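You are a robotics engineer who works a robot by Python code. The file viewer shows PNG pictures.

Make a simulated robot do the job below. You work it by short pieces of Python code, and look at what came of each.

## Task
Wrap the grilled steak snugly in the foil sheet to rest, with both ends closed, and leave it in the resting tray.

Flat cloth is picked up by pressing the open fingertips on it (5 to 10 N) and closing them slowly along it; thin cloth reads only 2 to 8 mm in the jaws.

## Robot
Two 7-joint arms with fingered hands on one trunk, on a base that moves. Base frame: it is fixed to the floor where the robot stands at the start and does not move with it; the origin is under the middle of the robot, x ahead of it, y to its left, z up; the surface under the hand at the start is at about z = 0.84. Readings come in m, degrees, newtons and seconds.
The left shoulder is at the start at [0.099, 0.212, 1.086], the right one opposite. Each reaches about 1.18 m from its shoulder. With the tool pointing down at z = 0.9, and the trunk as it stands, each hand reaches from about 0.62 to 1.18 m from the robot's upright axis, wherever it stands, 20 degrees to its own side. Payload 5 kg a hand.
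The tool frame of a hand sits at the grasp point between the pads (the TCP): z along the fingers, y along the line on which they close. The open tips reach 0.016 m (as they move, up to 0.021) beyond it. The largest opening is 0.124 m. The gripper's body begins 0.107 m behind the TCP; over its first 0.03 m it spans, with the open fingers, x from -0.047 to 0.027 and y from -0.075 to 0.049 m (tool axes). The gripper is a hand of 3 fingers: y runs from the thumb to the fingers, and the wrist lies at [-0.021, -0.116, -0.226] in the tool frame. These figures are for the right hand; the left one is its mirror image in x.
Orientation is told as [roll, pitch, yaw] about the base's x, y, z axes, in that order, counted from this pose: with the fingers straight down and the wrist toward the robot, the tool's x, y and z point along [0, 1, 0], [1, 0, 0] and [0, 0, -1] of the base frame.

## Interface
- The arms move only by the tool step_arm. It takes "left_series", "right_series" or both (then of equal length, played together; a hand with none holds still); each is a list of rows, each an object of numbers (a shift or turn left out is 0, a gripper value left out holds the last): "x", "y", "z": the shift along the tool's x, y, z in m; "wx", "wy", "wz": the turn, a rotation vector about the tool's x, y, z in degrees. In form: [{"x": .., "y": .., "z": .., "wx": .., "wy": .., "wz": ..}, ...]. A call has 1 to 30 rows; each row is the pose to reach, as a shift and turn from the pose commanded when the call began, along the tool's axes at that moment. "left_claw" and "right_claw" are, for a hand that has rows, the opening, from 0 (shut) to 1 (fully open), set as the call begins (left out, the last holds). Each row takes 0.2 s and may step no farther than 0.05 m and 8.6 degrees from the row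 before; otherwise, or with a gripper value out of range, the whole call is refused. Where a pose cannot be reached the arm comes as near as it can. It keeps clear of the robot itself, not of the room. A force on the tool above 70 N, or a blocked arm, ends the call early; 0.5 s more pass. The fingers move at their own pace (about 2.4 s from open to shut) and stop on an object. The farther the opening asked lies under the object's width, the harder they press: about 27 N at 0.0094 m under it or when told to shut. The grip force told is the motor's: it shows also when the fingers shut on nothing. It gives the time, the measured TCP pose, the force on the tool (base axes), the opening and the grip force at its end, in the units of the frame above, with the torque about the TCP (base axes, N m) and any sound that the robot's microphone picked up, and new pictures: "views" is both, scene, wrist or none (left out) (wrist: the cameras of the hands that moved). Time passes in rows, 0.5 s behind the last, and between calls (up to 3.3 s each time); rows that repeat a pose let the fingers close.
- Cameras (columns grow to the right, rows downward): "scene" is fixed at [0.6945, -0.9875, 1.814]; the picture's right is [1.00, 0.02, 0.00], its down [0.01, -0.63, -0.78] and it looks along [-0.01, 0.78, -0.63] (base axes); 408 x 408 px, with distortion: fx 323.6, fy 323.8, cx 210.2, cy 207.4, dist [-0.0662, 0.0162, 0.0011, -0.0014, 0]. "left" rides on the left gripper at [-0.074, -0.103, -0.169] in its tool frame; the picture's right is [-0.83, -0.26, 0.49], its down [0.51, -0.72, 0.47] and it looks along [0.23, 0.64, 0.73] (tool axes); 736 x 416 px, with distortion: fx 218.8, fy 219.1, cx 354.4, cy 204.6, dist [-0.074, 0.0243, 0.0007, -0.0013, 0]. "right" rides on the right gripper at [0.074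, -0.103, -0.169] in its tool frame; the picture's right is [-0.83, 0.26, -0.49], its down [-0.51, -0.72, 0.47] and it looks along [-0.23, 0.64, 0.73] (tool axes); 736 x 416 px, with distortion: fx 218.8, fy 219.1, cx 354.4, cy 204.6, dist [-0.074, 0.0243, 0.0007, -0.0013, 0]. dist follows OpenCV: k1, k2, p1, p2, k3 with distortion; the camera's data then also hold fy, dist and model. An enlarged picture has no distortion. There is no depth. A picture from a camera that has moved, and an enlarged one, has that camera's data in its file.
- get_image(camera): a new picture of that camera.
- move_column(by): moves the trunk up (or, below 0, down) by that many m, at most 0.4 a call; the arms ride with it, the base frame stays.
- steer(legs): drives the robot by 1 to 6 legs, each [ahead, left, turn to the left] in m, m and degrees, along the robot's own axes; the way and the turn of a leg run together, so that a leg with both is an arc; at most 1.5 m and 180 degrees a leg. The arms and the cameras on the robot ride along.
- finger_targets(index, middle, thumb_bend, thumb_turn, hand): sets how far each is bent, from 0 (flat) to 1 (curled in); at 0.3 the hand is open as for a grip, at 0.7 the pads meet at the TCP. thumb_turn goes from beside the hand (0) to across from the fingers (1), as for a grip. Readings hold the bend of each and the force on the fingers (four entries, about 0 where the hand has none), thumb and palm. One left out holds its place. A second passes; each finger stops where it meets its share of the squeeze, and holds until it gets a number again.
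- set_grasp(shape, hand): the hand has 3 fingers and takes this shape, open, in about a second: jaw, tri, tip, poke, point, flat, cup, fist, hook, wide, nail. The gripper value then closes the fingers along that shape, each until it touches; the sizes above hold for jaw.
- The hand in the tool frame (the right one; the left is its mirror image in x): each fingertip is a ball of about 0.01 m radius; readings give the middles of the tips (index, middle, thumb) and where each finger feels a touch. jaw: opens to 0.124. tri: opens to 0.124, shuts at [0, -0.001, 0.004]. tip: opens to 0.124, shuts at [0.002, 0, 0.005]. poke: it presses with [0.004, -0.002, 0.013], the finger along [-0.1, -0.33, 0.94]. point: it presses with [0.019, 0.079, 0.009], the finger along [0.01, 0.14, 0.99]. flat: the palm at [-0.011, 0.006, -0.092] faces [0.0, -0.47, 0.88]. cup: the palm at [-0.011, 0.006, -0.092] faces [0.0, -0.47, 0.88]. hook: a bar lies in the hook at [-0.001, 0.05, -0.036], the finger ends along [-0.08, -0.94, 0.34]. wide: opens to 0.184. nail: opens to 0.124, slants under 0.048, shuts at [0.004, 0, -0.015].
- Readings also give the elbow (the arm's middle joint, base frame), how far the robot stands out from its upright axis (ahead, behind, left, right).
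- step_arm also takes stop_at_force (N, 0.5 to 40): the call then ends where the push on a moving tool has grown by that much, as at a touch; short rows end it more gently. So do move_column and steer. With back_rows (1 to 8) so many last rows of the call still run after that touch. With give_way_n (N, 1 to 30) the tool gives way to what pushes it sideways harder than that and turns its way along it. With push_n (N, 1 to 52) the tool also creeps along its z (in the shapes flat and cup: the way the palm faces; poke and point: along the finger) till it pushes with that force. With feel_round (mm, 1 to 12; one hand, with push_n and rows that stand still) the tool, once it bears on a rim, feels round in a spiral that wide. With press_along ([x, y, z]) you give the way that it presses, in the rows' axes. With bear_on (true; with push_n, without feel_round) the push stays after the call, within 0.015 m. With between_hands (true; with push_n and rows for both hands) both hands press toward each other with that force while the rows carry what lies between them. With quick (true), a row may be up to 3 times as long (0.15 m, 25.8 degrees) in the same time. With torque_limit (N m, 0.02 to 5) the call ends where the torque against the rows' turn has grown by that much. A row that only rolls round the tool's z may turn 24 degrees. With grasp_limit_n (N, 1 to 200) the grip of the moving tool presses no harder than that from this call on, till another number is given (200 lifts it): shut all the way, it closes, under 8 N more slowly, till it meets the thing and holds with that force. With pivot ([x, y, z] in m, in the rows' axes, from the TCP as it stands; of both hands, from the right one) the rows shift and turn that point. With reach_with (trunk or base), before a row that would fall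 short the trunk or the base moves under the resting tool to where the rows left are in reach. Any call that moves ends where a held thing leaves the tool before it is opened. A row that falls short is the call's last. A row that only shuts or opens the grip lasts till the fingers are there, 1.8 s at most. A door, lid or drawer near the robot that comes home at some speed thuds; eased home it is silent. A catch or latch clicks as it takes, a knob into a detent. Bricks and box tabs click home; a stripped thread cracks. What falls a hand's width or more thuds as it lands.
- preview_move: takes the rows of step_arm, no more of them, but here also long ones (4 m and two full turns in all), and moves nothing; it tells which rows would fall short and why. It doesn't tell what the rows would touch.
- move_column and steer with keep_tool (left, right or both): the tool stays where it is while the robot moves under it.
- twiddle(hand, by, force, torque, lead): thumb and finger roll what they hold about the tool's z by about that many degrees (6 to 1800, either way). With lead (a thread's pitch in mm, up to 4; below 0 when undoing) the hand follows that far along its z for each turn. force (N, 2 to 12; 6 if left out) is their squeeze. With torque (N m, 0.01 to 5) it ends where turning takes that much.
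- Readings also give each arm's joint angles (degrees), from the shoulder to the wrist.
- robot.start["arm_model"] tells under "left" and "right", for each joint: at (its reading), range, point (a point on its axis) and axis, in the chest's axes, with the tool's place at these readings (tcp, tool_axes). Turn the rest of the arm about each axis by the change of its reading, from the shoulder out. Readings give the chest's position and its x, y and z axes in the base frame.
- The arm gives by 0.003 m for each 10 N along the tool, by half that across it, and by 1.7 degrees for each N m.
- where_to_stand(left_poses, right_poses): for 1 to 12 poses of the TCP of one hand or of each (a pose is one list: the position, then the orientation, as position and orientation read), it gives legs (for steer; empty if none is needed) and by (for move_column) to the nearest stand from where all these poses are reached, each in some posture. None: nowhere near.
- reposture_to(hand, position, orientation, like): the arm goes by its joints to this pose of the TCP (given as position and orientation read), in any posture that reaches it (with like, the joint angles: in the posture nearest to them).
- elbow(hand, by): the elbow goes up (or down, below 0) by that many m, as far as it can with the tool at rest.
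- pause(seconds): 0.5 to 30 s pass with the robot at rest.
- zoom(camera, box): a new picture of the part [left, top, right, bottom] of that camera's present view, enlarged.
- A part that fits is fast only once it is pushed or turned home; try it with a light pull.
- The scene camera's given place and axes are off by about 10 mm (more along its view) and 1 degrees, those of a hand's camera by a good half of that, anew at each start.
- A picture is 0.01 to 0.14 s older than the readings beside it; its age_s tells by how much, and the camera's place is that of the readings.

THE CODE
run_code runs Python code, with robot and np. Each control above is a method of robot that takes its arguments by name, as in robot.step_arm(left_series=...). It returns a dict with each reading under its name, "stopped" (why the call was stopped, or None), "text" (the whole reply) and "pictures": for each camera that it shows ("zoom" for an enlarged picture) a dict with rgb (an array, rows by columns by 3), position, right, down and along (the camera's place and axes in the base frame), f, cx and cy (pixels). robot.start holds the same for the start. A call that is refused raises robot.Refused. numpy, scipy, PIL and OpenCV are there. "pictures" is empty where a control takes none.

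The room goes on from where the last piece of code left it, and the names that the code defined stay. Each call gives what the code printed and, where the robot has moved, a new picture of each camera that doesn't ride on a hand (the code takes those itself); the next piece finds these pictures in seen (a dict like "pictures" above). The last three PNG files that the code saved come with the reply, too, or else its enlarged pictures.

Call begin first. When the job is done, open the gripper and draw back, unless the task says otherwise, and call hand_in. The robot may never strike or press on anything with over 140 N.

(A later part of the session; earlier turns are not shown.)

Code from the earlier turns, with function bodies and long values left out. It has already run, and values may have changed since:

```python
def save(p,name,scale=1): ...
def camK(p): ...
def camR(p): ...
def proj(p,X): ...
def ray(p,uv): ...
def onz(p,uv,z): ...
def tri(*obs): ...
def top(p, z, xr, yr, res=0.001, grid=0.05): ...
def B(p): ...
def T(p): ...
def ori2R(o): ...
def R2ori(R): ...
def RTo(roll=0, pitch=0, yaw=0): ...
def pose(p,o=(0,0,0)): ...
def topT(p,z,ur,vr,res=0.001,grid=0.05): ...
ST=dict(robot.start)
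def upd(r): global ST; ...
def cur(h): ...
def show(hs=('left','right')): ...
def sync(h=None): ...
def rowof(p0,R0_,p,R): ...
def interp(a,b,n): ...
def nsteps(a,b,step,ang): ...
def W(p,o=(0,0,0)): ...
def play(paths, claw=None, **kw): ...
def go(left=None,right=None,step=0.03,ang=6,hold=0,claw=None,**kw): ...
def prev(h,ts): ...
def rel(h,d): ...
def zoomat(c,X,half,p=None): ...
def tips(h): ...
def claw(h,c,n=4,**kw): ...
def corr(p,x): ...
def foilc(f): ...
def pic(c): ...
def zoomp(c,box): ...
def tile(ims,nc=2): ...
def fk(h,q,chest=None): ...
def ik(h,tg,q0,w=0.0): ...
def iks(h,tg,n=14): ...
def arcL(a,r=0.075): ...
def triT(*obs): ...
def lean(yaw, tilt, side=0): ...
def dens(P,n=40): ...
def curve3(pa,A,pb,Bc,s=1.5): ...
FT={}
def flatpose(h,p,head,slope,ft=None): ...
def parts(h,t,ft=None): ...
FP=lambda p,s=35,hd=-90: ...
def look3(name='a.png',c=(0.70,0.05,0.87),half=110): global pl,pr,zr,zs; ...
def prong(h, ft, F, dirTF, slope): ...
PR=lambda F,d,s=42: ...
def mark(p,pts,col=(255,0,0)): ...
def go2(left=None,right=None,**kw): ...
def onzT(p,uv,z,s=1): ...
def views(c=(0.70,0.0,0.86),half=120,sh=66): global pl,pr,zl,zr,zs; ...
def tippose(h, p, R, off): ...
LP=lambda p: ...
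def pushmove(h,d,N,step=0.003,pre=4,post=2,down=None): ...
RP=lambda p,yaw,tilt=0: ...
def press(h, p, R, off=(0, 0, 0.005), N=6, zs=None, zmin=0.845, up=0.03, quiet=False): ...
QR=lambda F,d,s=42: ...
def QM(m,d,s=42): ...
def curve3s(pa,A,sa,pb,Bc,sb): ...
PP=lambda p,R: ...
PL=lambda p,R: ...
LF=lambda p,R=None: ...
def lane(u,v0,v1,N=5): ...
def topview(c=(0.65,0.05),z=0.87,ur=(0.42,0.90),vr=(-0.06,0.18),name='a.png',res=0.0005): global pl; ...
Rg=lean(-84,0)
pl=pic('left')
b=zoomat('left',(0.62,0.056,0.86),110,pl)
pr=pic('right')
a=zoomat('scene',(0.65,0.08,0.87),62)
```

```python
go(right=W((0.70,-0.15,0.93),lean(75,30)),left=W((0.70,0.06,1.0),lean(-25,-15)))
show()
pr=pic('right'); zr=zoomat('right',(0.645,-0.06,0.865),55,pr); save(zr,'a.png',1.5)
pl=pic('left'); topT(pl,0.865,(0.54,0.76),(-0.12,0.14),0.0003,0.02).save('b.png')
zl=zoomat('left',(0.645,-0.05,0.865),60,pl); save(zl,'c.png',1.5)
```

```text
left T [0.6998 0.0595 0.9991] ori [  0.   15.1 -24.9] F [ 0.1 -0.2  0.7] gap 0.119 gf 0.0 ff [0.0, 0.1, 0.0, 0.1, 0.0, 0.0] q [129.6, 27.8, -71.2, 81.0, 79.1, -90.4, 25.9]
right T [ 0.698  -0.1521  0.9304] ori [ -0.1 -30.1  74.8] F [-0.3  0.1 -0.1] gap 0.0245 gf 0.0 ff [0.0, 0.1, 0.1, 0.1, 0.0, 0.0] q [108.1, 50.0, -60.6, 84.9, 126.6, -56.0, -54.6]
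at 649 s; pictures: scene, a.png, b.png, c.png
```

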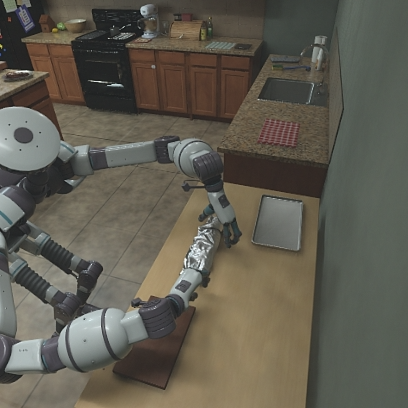

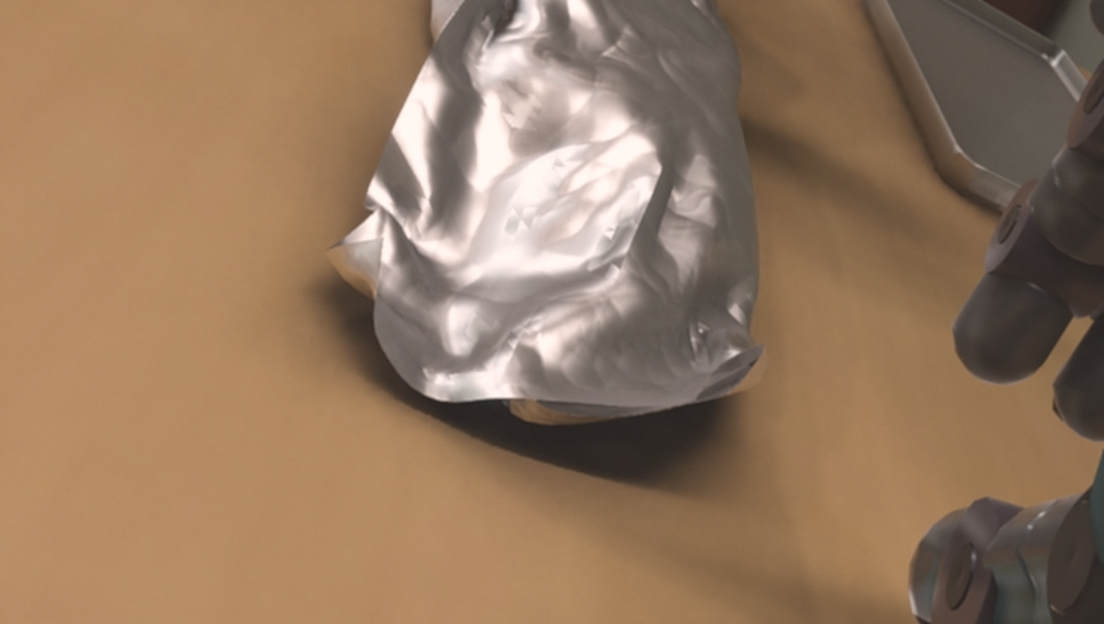

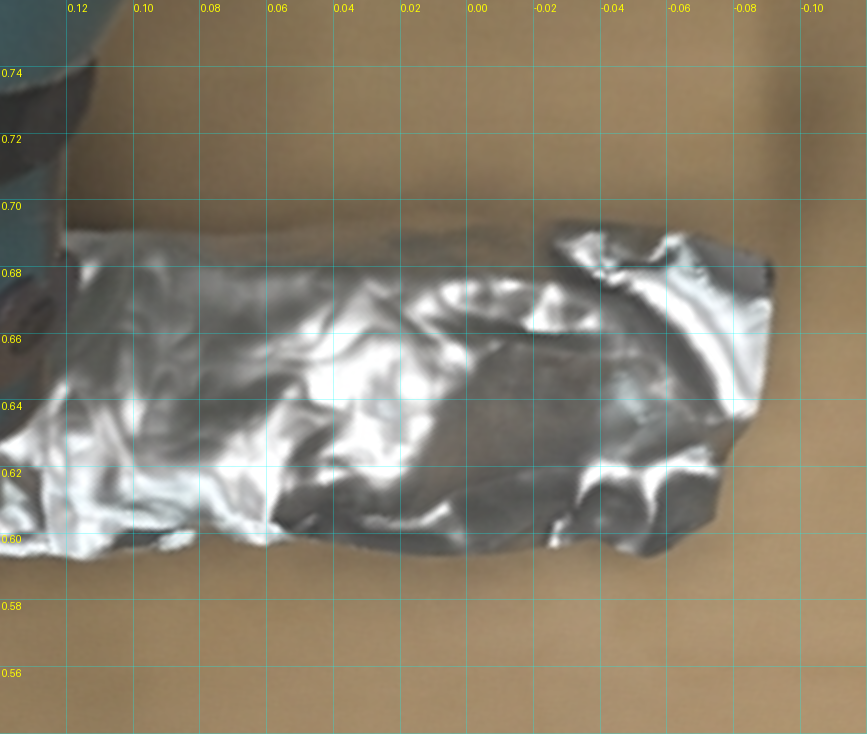

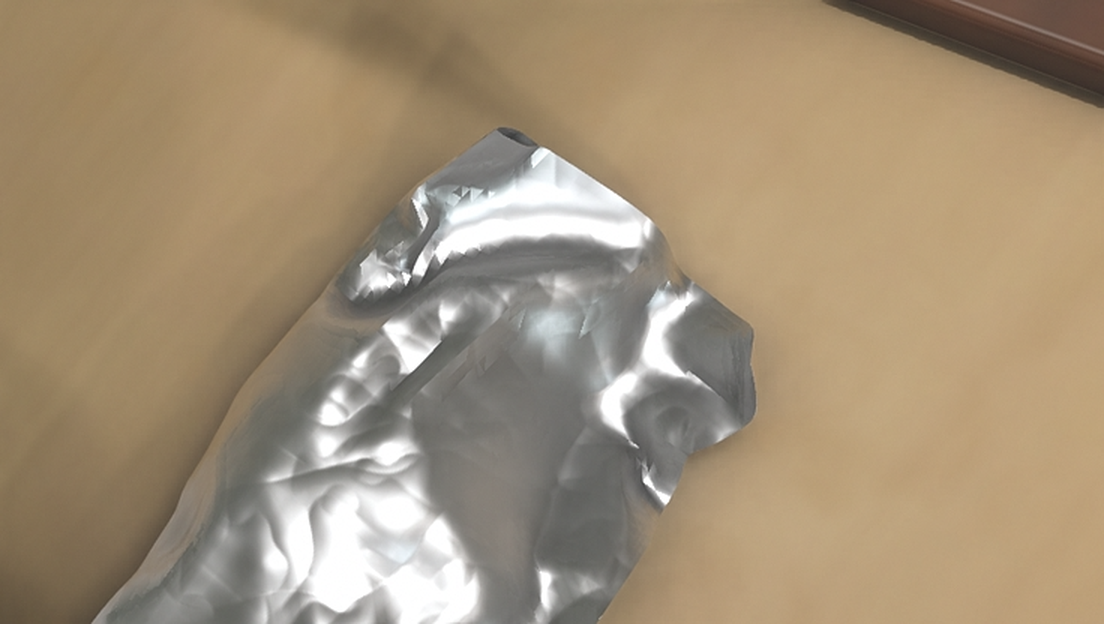

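```python
curve3s(zr,[(763,347),(700,401),(640,414),(570,401),(500,399),(440,401),(400,372),(376,320),(380,260),(368,205)],1.5,
        zl,[(499,128),(540,146),(600,184),(655,222),(688,280),(752,328),(755,415),(690,452),(665,508)],1.5)
print(triT((zr,(763,347),1.5),(zl,(499,128),1.5)))
```

```text
(763, 347) [ 0.68  -0.083  0.889] 0.0034
(700, 401) [ 0.673 -0.088  0.873] 0.0001
(640, 414) [ 0.662 -0.09   0.866] 0.0002
(570, 401) [ 0.648 -0.089  0.863] 0.0001
(500, 399) [ 0.635 -0.089  0.857] 0.0001
(440, 401) [ 0.625 -0.085  0.849] 0.0002
(400, 372) [ 0.616 -0.081  0.85 ] 0.0
(376, 320) [ 0.607 -0.077  0.857] 0.0001
(380, 260) [ 0.603 -0.071  0.868] 0.0001
(368, 205) [ 0.598 -0.039  0.859] 0.0
(array([ 0.6787, -0.0827,  0.8885]), [0.0017, 0.0017])
at 649 s; pictures: none, as the robot has not moved
```

```python
go(left=[W((0.60,0.15,1.0),lean(-20,0)),W((0.53,0.13,0.92),lean(-20,5))])
Rr=lean(90,45)
go(right=[PP((0.66,-0.13,0.91),Rr),PP((0.654,-0.11,0.874),Rr)],claw=0.27,hold=2)
print(tips('right'))
go2(right=PP((0.654,-0.066,0.873),Rr),step=0.005,hold=1,stop_at_force=5)
print(tips('right'))
pl=pic('left'); a=zoomat('left',(0.65,-0.04,0.87),65,pl)
claw('right',0.0,7,grasp_limit_n=12)
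show('right')
pl=pic('left'); b=zoomat('left',(0.65,-0.04,0.87),65,pl); pr=pic('right'); c=zoomat('right',(0.65,-0.06,0.87),65,pr)
tile([a,b,c]).save('a.png')
```

```text
[[ 0.6453 -0.0953  0.8938]
 [ 0.6683 -0.0952  0.8946]
 [ 0.6538 -0.1337  0.8568]]
[[ 0.6431 -0.0501  0.896 ]
 [ 0.6661 -0.05    0.8968]
 [ 0.6516 -0.0885  0.859 ]]
right T [ 0.6514 -0.0713  0.881 ] ori [ -0.6 -45.2  90.2] F [ 0.3 -0.8 -0.2] gap 0.0001 gf 11.8 ff [0.1, 0.0, 0.0, 0.0, 0.0, 0.0] q [96.4, 42.9, -54.0, 82.9, 141.1, -60.7, -74.1]
at 658 s; pictures: scene, a.png
```

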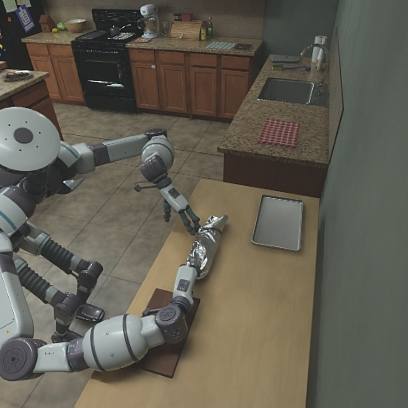

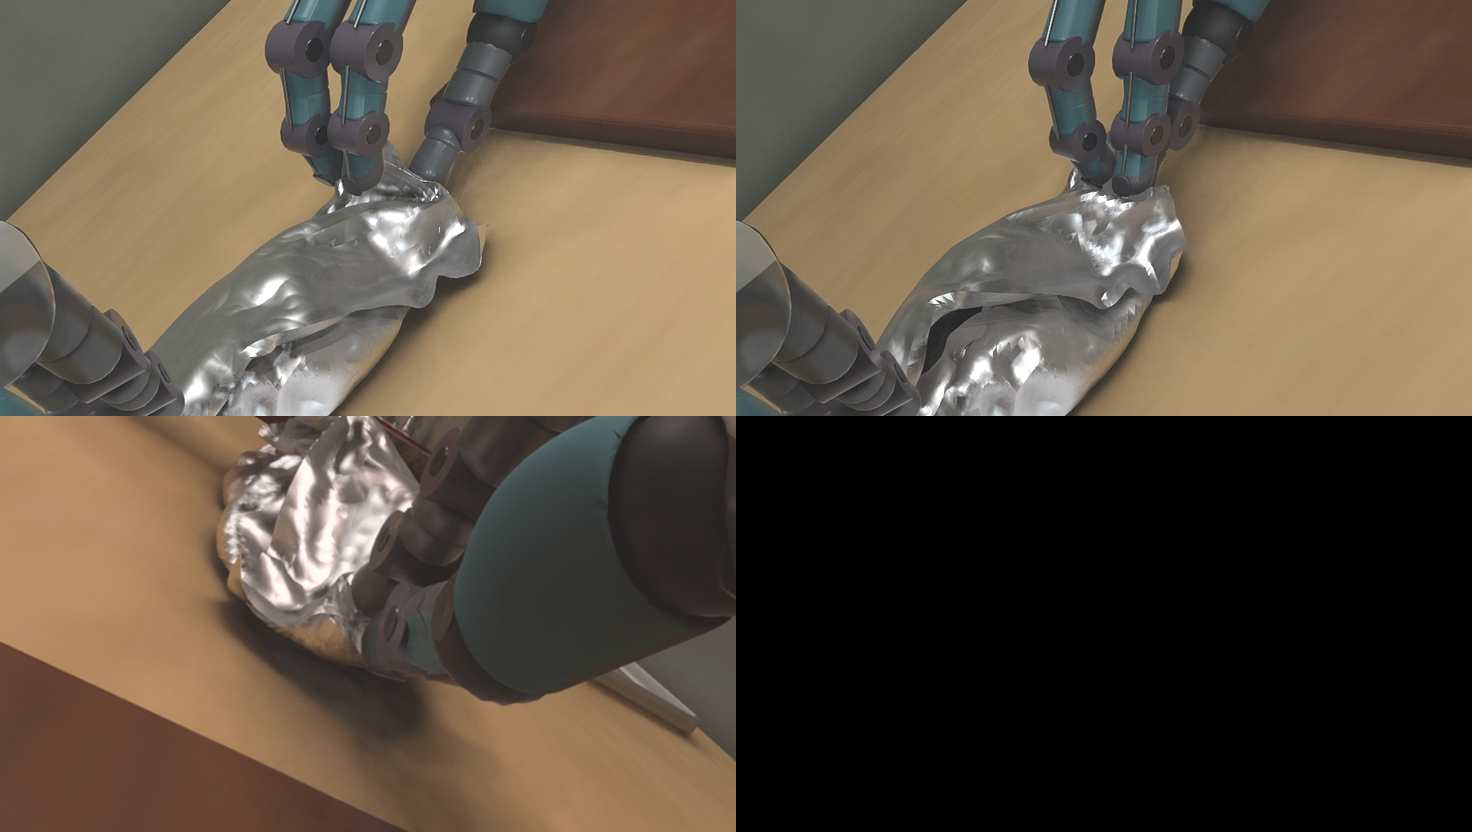

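```python
go2(right=PP((0.654,-0.068,0.868),Rr),step=0.003)
go(left=[W((0.56,0.18,0.98),lean(-25,0)),W((0.62,0.20,1.0),lean(-65,5))])
upd(robot.set_grasp(shape='flat',hand='left')); upd(robot.pause(seconds=2.5))
FT['left']=np.array(ST['left_fingertips']); print(FT['left'])
go(left=[FP((0.645,0.05,0.95),38),FP((0.645,0.045,0.915),38)],step=0.015)
go2(left=FP((0.645,0.045,0.87),38),step=0.002,stop_at_force=3)
show(); print(tips('left'))
pr=pic('right'); pl=pic('left')
tile([zoomat('right',(0.65,-0.03,0.87),80,pr),zoomat('left',(0.65,0.0,0.87),80,pl),zoomat('scene',(0.65,0.02,0.88),40)]).save('a.png')
```

```text
[[-0.0158  0.1146 -0.0252]
 [ 0.0158  0.131  -0.025 ]
 [-0.0504  0.0707 -0.0575]]
stopped: stopped in row 19 (left hand): the force on the tool changed by as much as was asked; the commanded pose now lies on the row's line, as far along as the tool got
left T [0.589  0.1469 0.8432] ori [ -4.1  -8.4 -62.2] F [-0.4  0.4  2.2] gap 0.0 gf 0.0 ff [0.1, 0.0, 0.0, 0.0, 0.0, 0.0] q [105.1, 54.5, -63.5, 105.5, 96.8, -58.5, -17.9]
right T [ 0.6532 -0.071   0.8787] ori [ -1.1 -45.1  90.5] F [-0.2  0.5  0.1] gap 0.0001 gf 12.2 ff [0.0, 0.0, 0.0, 0.0, 0.0, 0.1] q [96.5, 43.1, -54.5, 82.8, 141.7, -60.7, -75.0]
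STOPPED stopped in row 19 (left hand): the force on the tool changed by as much as was asked; the commanded pose now lies on the row's line, as far along as the tool got
[[0.6281 0.0429 0.8869]
 [0.6638 0.042  0.8861]
 [0.5749 0.0726 0.914 ]]
at 673 s; hardest press of base, trunk or arm so far: 35 N; pictures: scene, a.png
```

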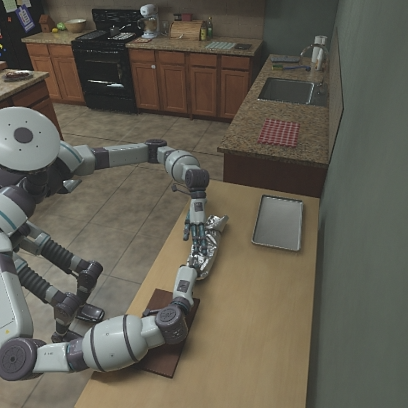

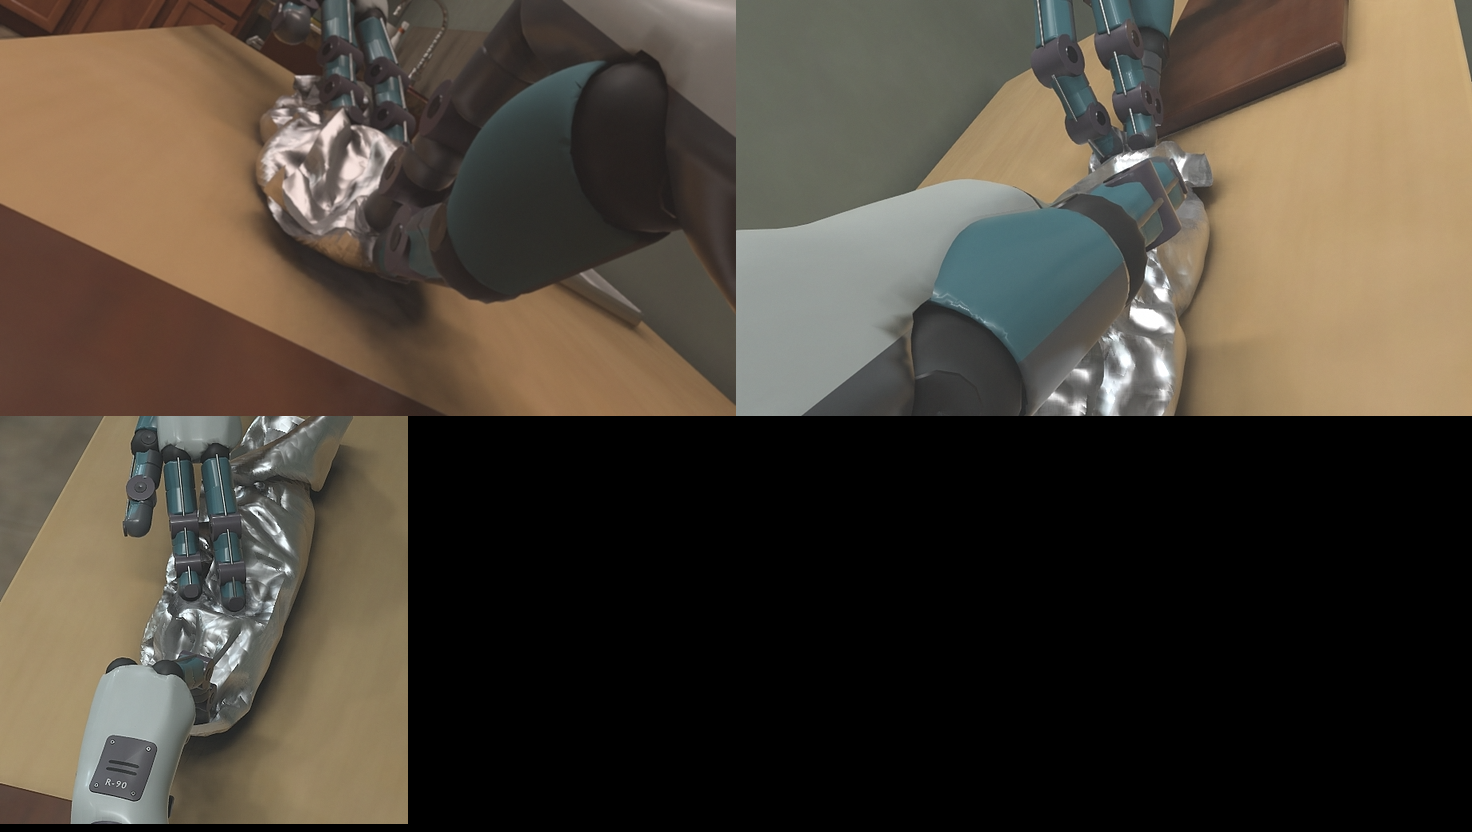

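```python
go2(right=PP((0.654,-0.067,0.872),lean(90,28)),step=0.004,ang=4,hold=1)
show(); print(T(ST['right_elbow']))
s=pic('scene'); zs=zoomat('scene',(0.62,-0.25,0.86),70); save(zs,'a.png',2)
topT(zs,0.856,(0.45,0.78),(-0.5,-0.08),0.0006,0.02).save('b.png')
```

```text
left T [0.5894 0.1468 0.8414] ori [ -4.   -8.7 -62.3] F [ 0.1 -0.2  2.3] gap 0.0 gf 0.0 ff [0.0, 0.1, 0.0, 0.0, 0.1, 0.1] q [104.9, 54.6, -63.3, 105.6, 96.9, -58.2, -18.2]
right T [ 0.6529 -0.0703  0.8806] ori [ -0.6 -28.4  90.4] F [-0.6  0.9  0.9] gap 0.0001 gf 11.9 ff [0.0, 0.1, 0.1, 0.0, 0.1, 0.0] q [107.3, 43.8, -64.0, 84.9, 129.6, -62.0, -63.0]
[ 0.3098 -0.5147  0.9542]
at 678 s; hardest press of base, trunk or arm so far: 35 N; pictures: scene, a.png, b.png
```

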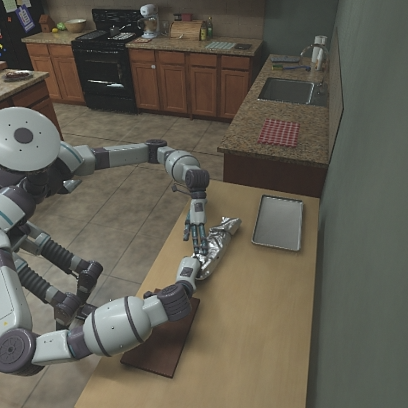

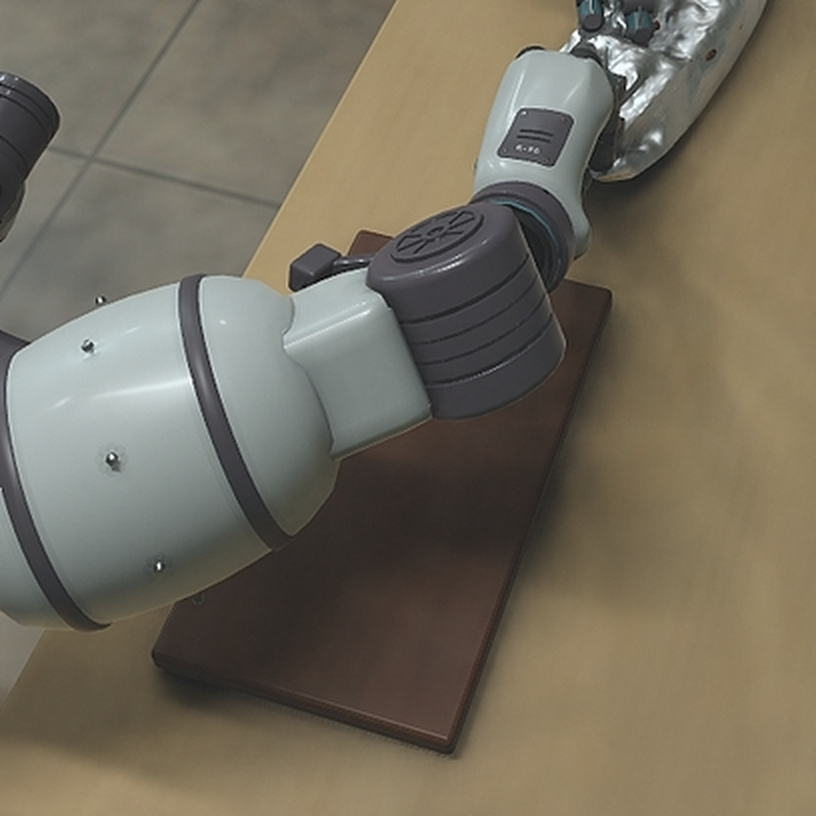

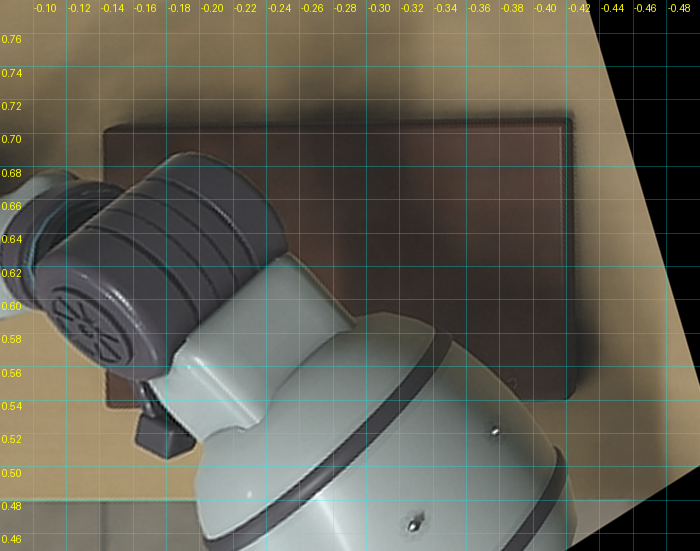

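```python
pr=pic('right'); pl=pic('left'); zs=zoomat('scene',(0.66,0.07,0.87),48)
save(zs,'a.png',2); topT(zs,0.87,(0.55,0.80),(-0.12,0.32),0.0005,0.02).save('b.png')
tile([zoomat('right',(0.65,-0.03,0.87),90,pr),zoomat('left',(0.65,0.02,0.87),100,pl)]).save('c.png')
```

```text
at 684 s; hardest press of base, trunk or arm so far: 35 N; pictures: a.png, b.png, c.png
```

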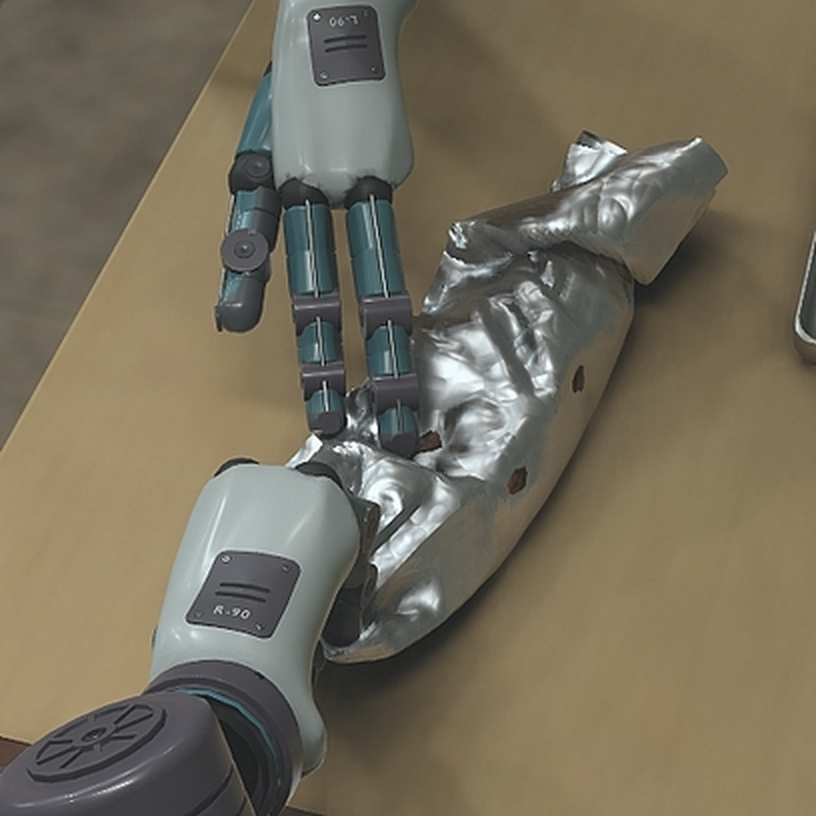

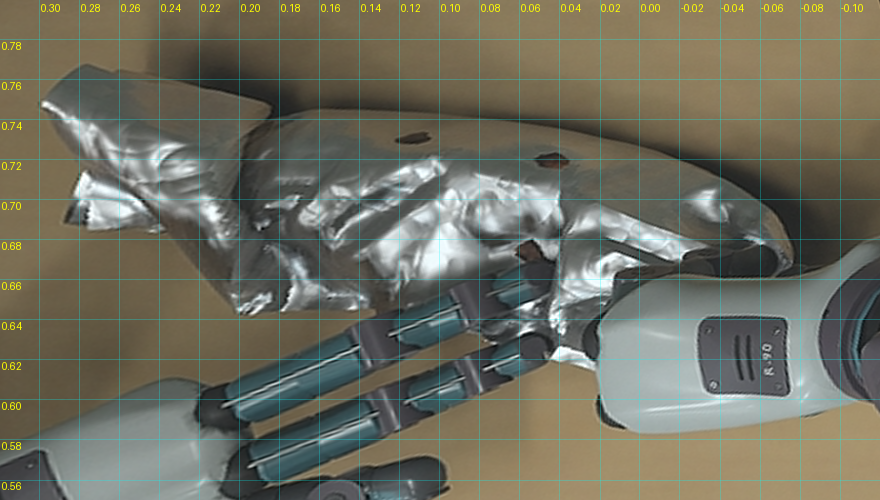

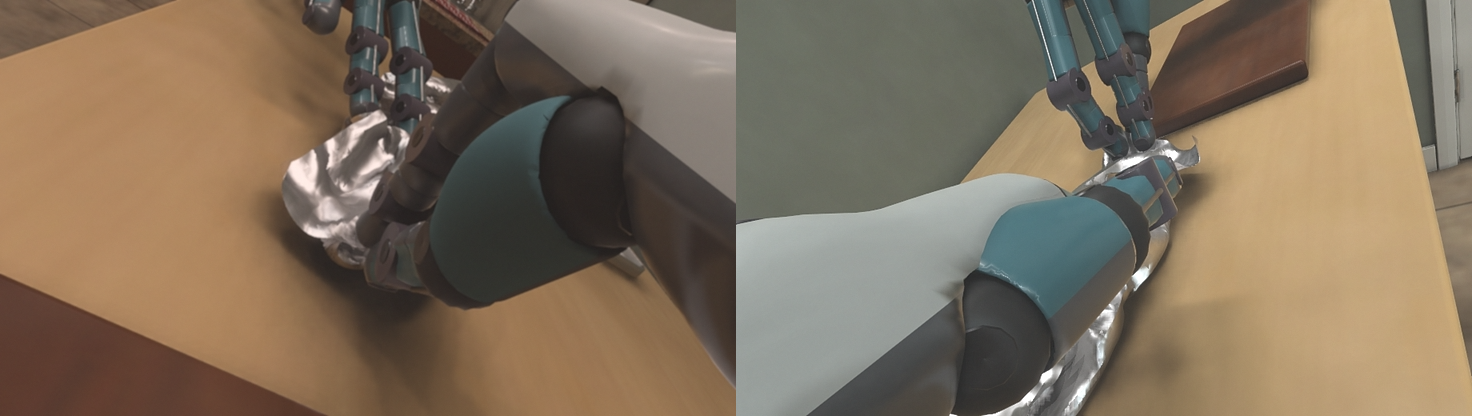

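```python
go2(left=[rel('left',(0,0.005,0.03)),rel('left',(0,0.05,0.09))],step=0.01)
a=zoomat('scene',(0.66,0.07,0.87),48)
upd(robot.set_grasp(shape='jaw',hand='left'))
go(left=W((0.74,0.13,1.0),lean(-25,-15)),claw=0.3)
b=zoomat('scene',(0.66,0.07,0.87),48)
show()
pl=pic('left'); topT(pl,0.87,(0.55,0.80),(-0.12,0.32),0.0005,0.02).save('b.png')
tile([a,b]).save('a.png'); save(zoomat('left',(0.67,0.0,0.87),80,pl),'c.png',1.5)
```

```text
left T [0.7398 0.131  0.9972] ori [  0.2  15.5 -24.9] F [-0.2 -0.1 -0.2] gap 0.0376 gf 0.0 ff [0.0, 0.0, 0.0, 0.0, 0.1, 0.0] q [130.7, 30.5, -72.9, 73.9, 81.1, -88.5, 16.8]
right T [ 0.6538 -0.0711  0.8805] ori [ -0.6 -28.4  90.4] F [-0.5 -1.1  0.2] gap 0.0001 gf 12.1 ff [0.0, 0.0, 0.1, 0.0, 0.1, 0.0] q [107.2, 43.8, -64.0, 84.9, 129.6, -62.0, -63.1]
at 694 s; hardest press of base, trunk or arm so far: 35 N; pictures: scene, b.png, a.png, c.png
```

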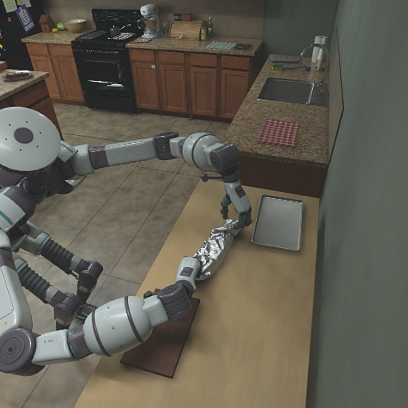

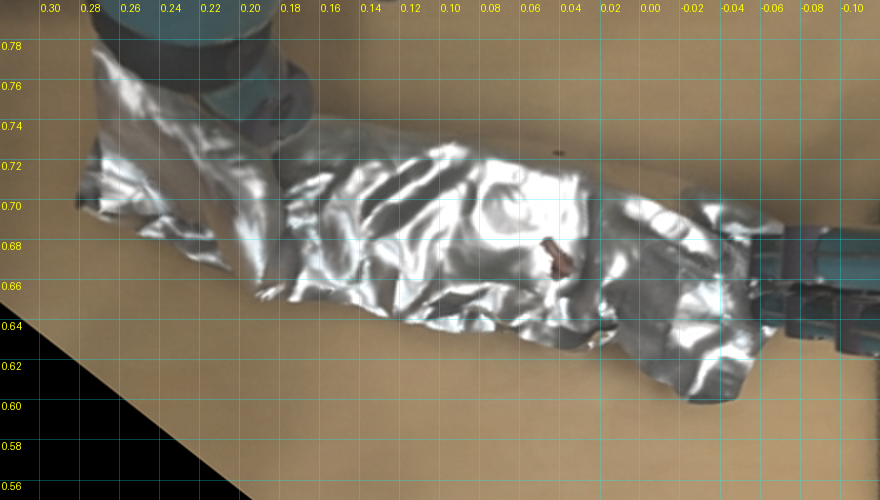

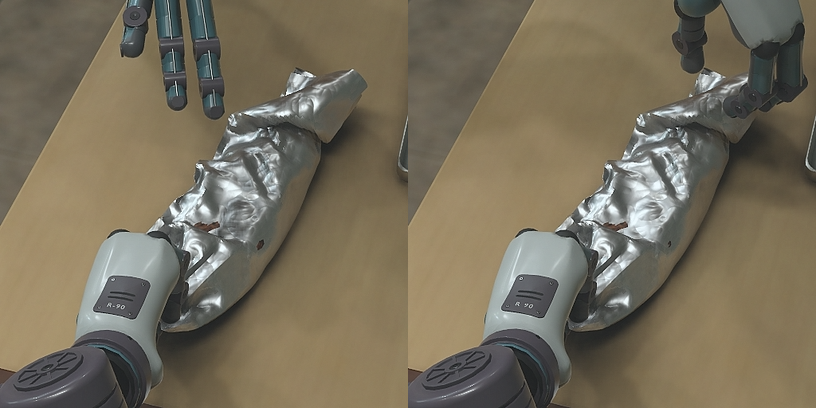

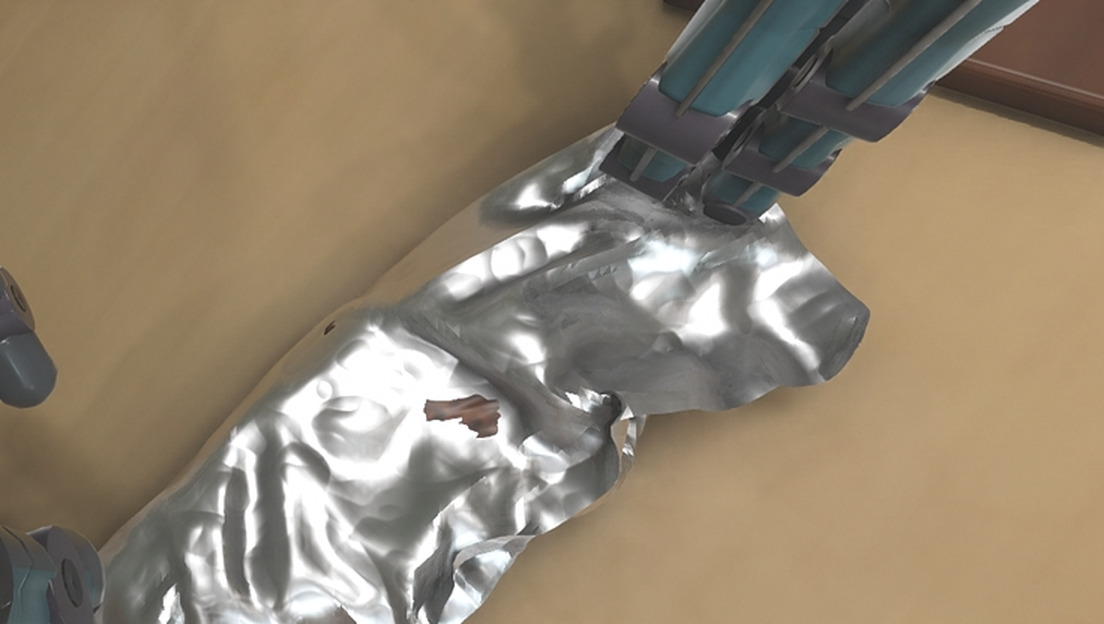

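```python
go(left=[W((0.62,0.20,1.0),lean(-20,0)),W((0.55,0.15,0.94),lean(-20,5))])
ax=np.array([0.21,0.978,0]); E=np.array([0.668,-0.005,0])
FE=lambda s,z,tl,yaw=79: PP(E+ax*s+[0,0,z],lean(yaw,tl))
go2(right=[FE(-0.058,0.884,26,84),FE(-0.046,0.898,20),FE(-0.028,0.91,12),FE(-0.008,0.915,4)],step=0.004,ang=3,hold=1)
show('right')
def side(c=(0.67,0.0,0.88),half=75,sh=45,name='a.png'):
    global pl,pr,zl,zr,zs
    pl=pic('left'); pr=pic('right'); zl=zoomat('left',c,half,pl); zr=zoomat('right',c,half,pr); zs=zoomat('scene',c,sh)
    tile([zl,zr,zs]).save(name)
side()
```

```text
right T [ 0.6665 -0.0149  0.9254] ori [-0.4 -4.6 79.1] F [0.1 0.9 0.7] gap 0.0001 gf 12.1 ff [0.1, 0.1, 0.0, 0.2, 0.0, 0.0] q [124.8, 36.5, -77.6, 87.3, 107.5, -64.1, -31.0]
at 703 s; hardest press of base, trunk or arm so far: 35 N; pictures: scene, a.png
```

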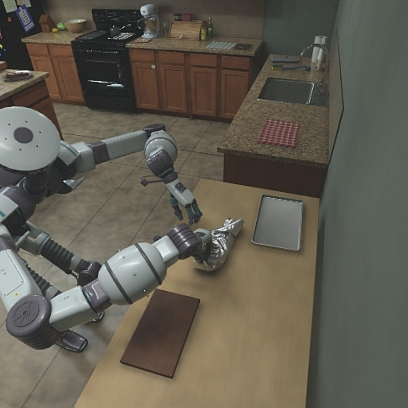

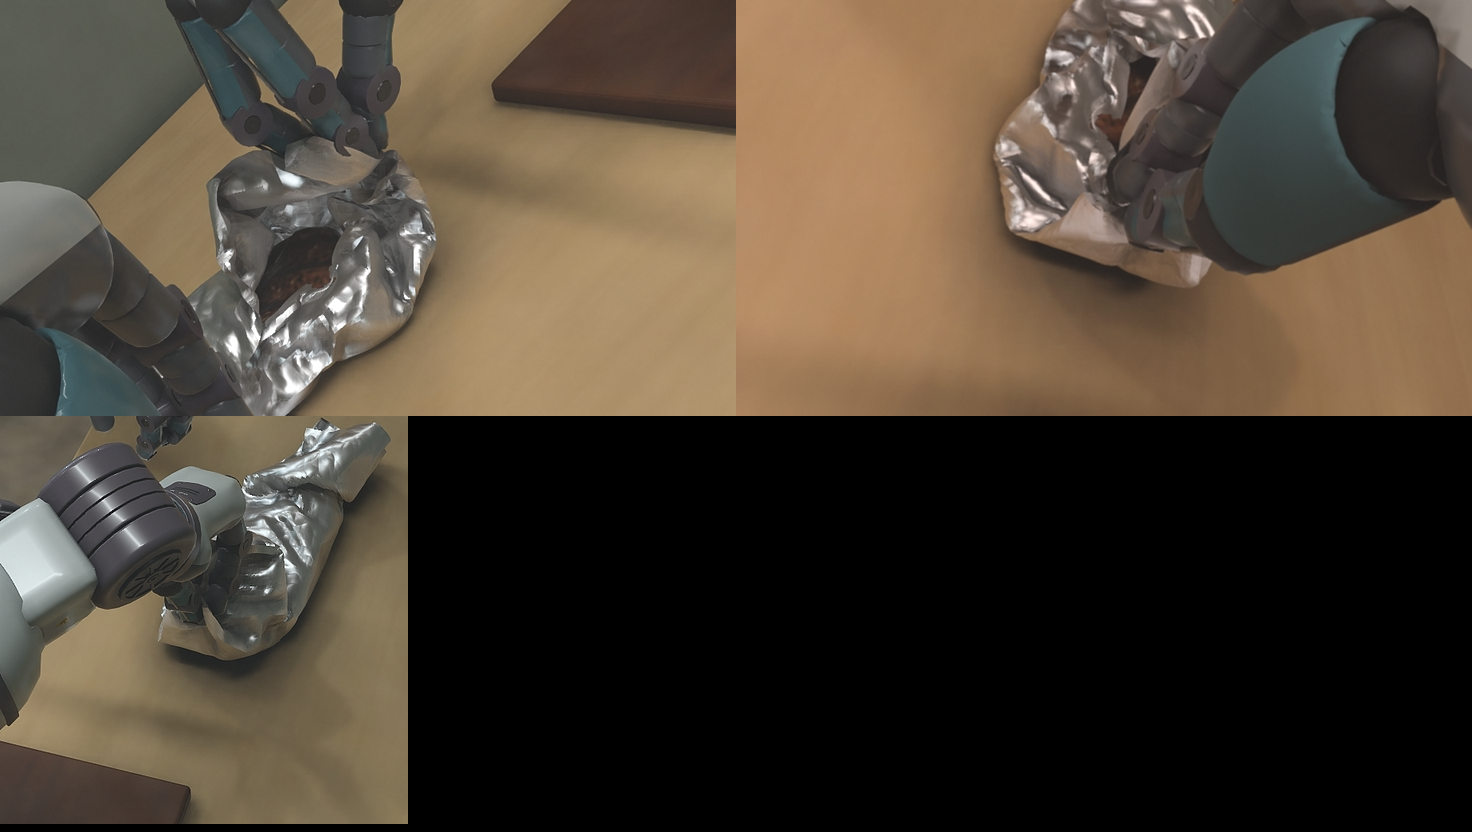

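```python
go2(right=[FE(-0.028,0.908,12),FE(-0.048,0.894,20),FE(-0.062,0.878,26),FE(-0.068,0.866,28)],step=0.004,ang=3,hold=1)
a=zoomat('left',(0.67,0.0,0.88),75)
claw('right',0.2,3)
go2(right=[rel('right',(-0.005,-0.03,0.012)),rel('right',(-0.005,-0.05,0.06))],step=0.006)
go(left=W((0.74,0.10,1.0),lean(-25,-15)),right=W((0.62,-0.16,0.97),lean(30,0)))
views(c=(0.67,0.04,0.87),half=95,sh=48)
```

```text
at 719 s; hardest press of base, trunk or arm so far: 35 N; pictures: scene, a.png, b.png, c.png
```

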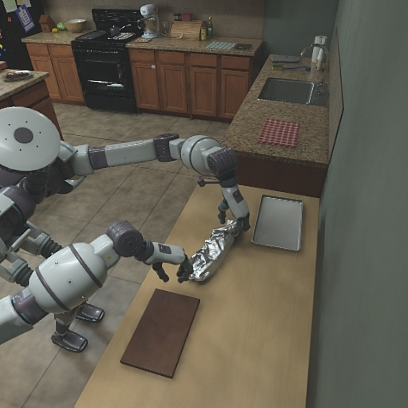

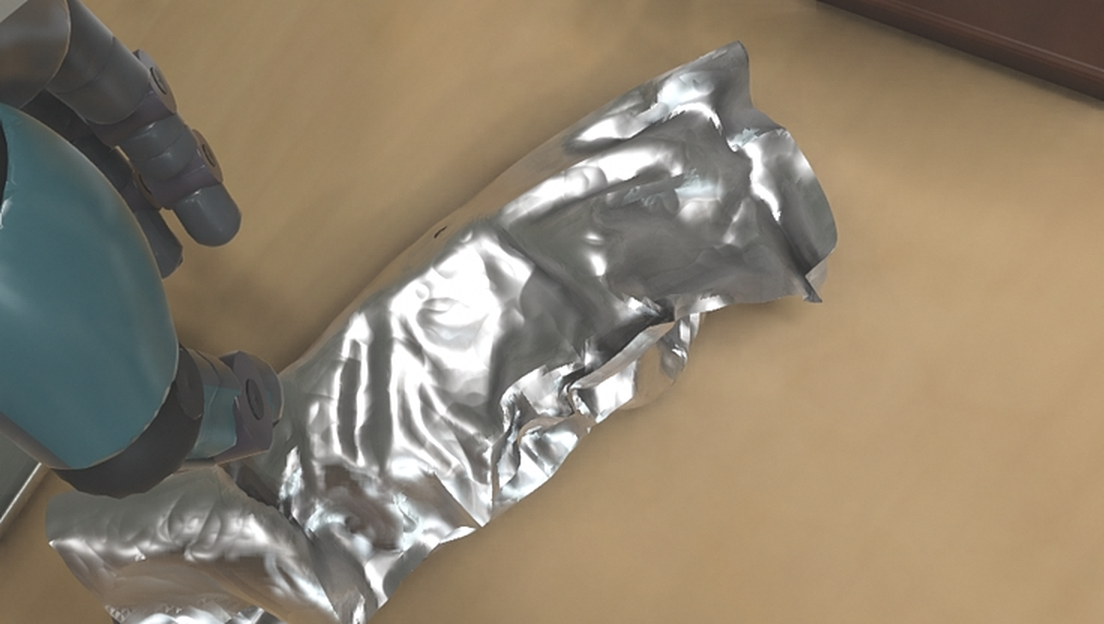

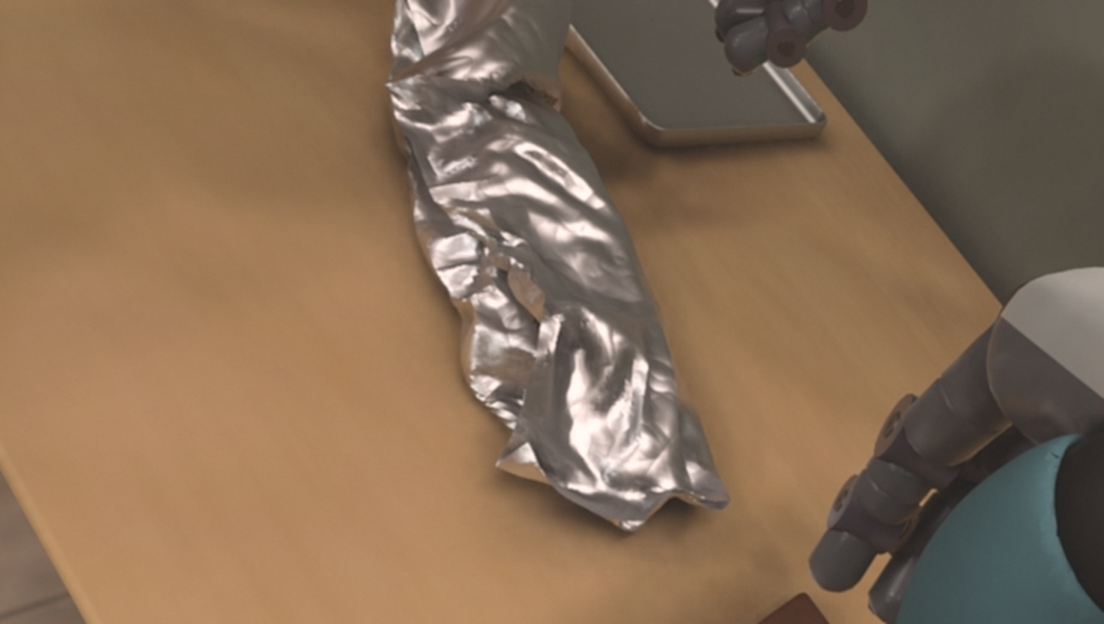

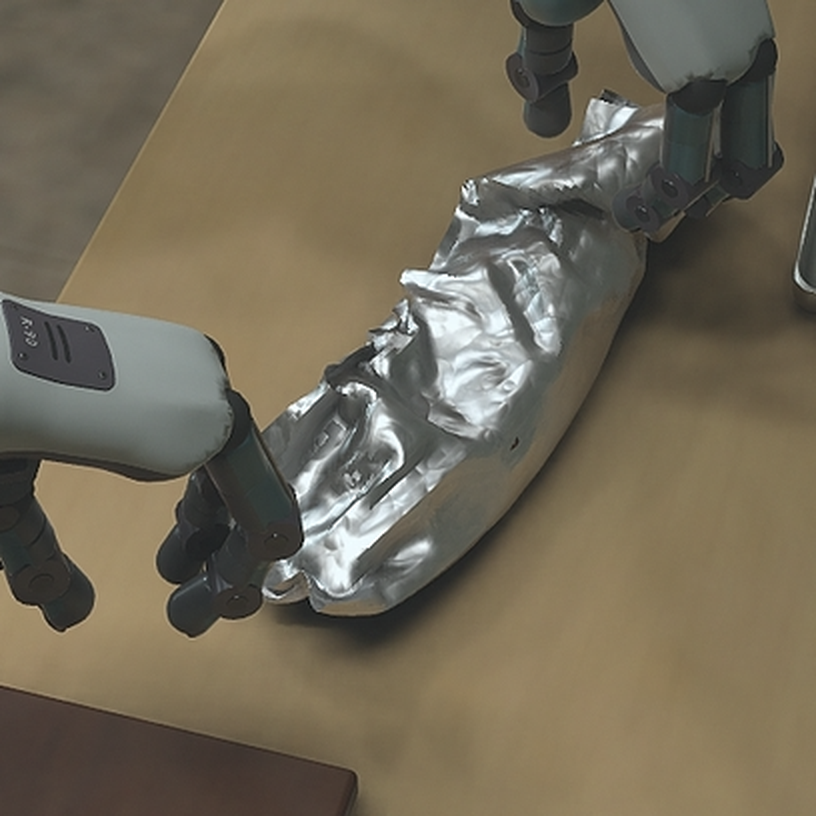

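```python
topT(pl,0.875,(0.55,0.80),(-0.12,0.32),0.0004,0.02).save('a.png')
go(left=[W((0.66,0.18,1.0),lean(-10,0)),W((0.62,0.17,0.92),lean(-10,15))])
show('left')
pl=pic('left'); print(T(pl['position'])); zl=zoomat('left',(0.65,0.04,0.87),75,pl); save(zl,'b.png',1.5)
go(right=W((0.62,-0.09,0.93),lean(10,15)))
pr=pic('right'); print(T(pr['position'])); zr=zoomat('right',(0.65,0.04,0.87),85,pr); save(zr,'c.png',1.5)
```

```text
left T [0.6198 0.1711 0.9189] ori [  0.1 -14.9 -10. ] F [ 0.  -0.5  0.1] gap 0.0368 gf 0.0 ff [0.1, 0.0, 0.0, 0.0, 0.0, 0.0] q [117.9, 56.5, -73.7, 121.4, 47.6, -69.3, 57.7]
[0.4709 0.1286 1.054 ]
[ 0.463  -0.0469  1.0748]
at 722 s; hardest press of base, trunk or arm so far: 35 N; pictures: scene, a.png, b.png, c.png
```

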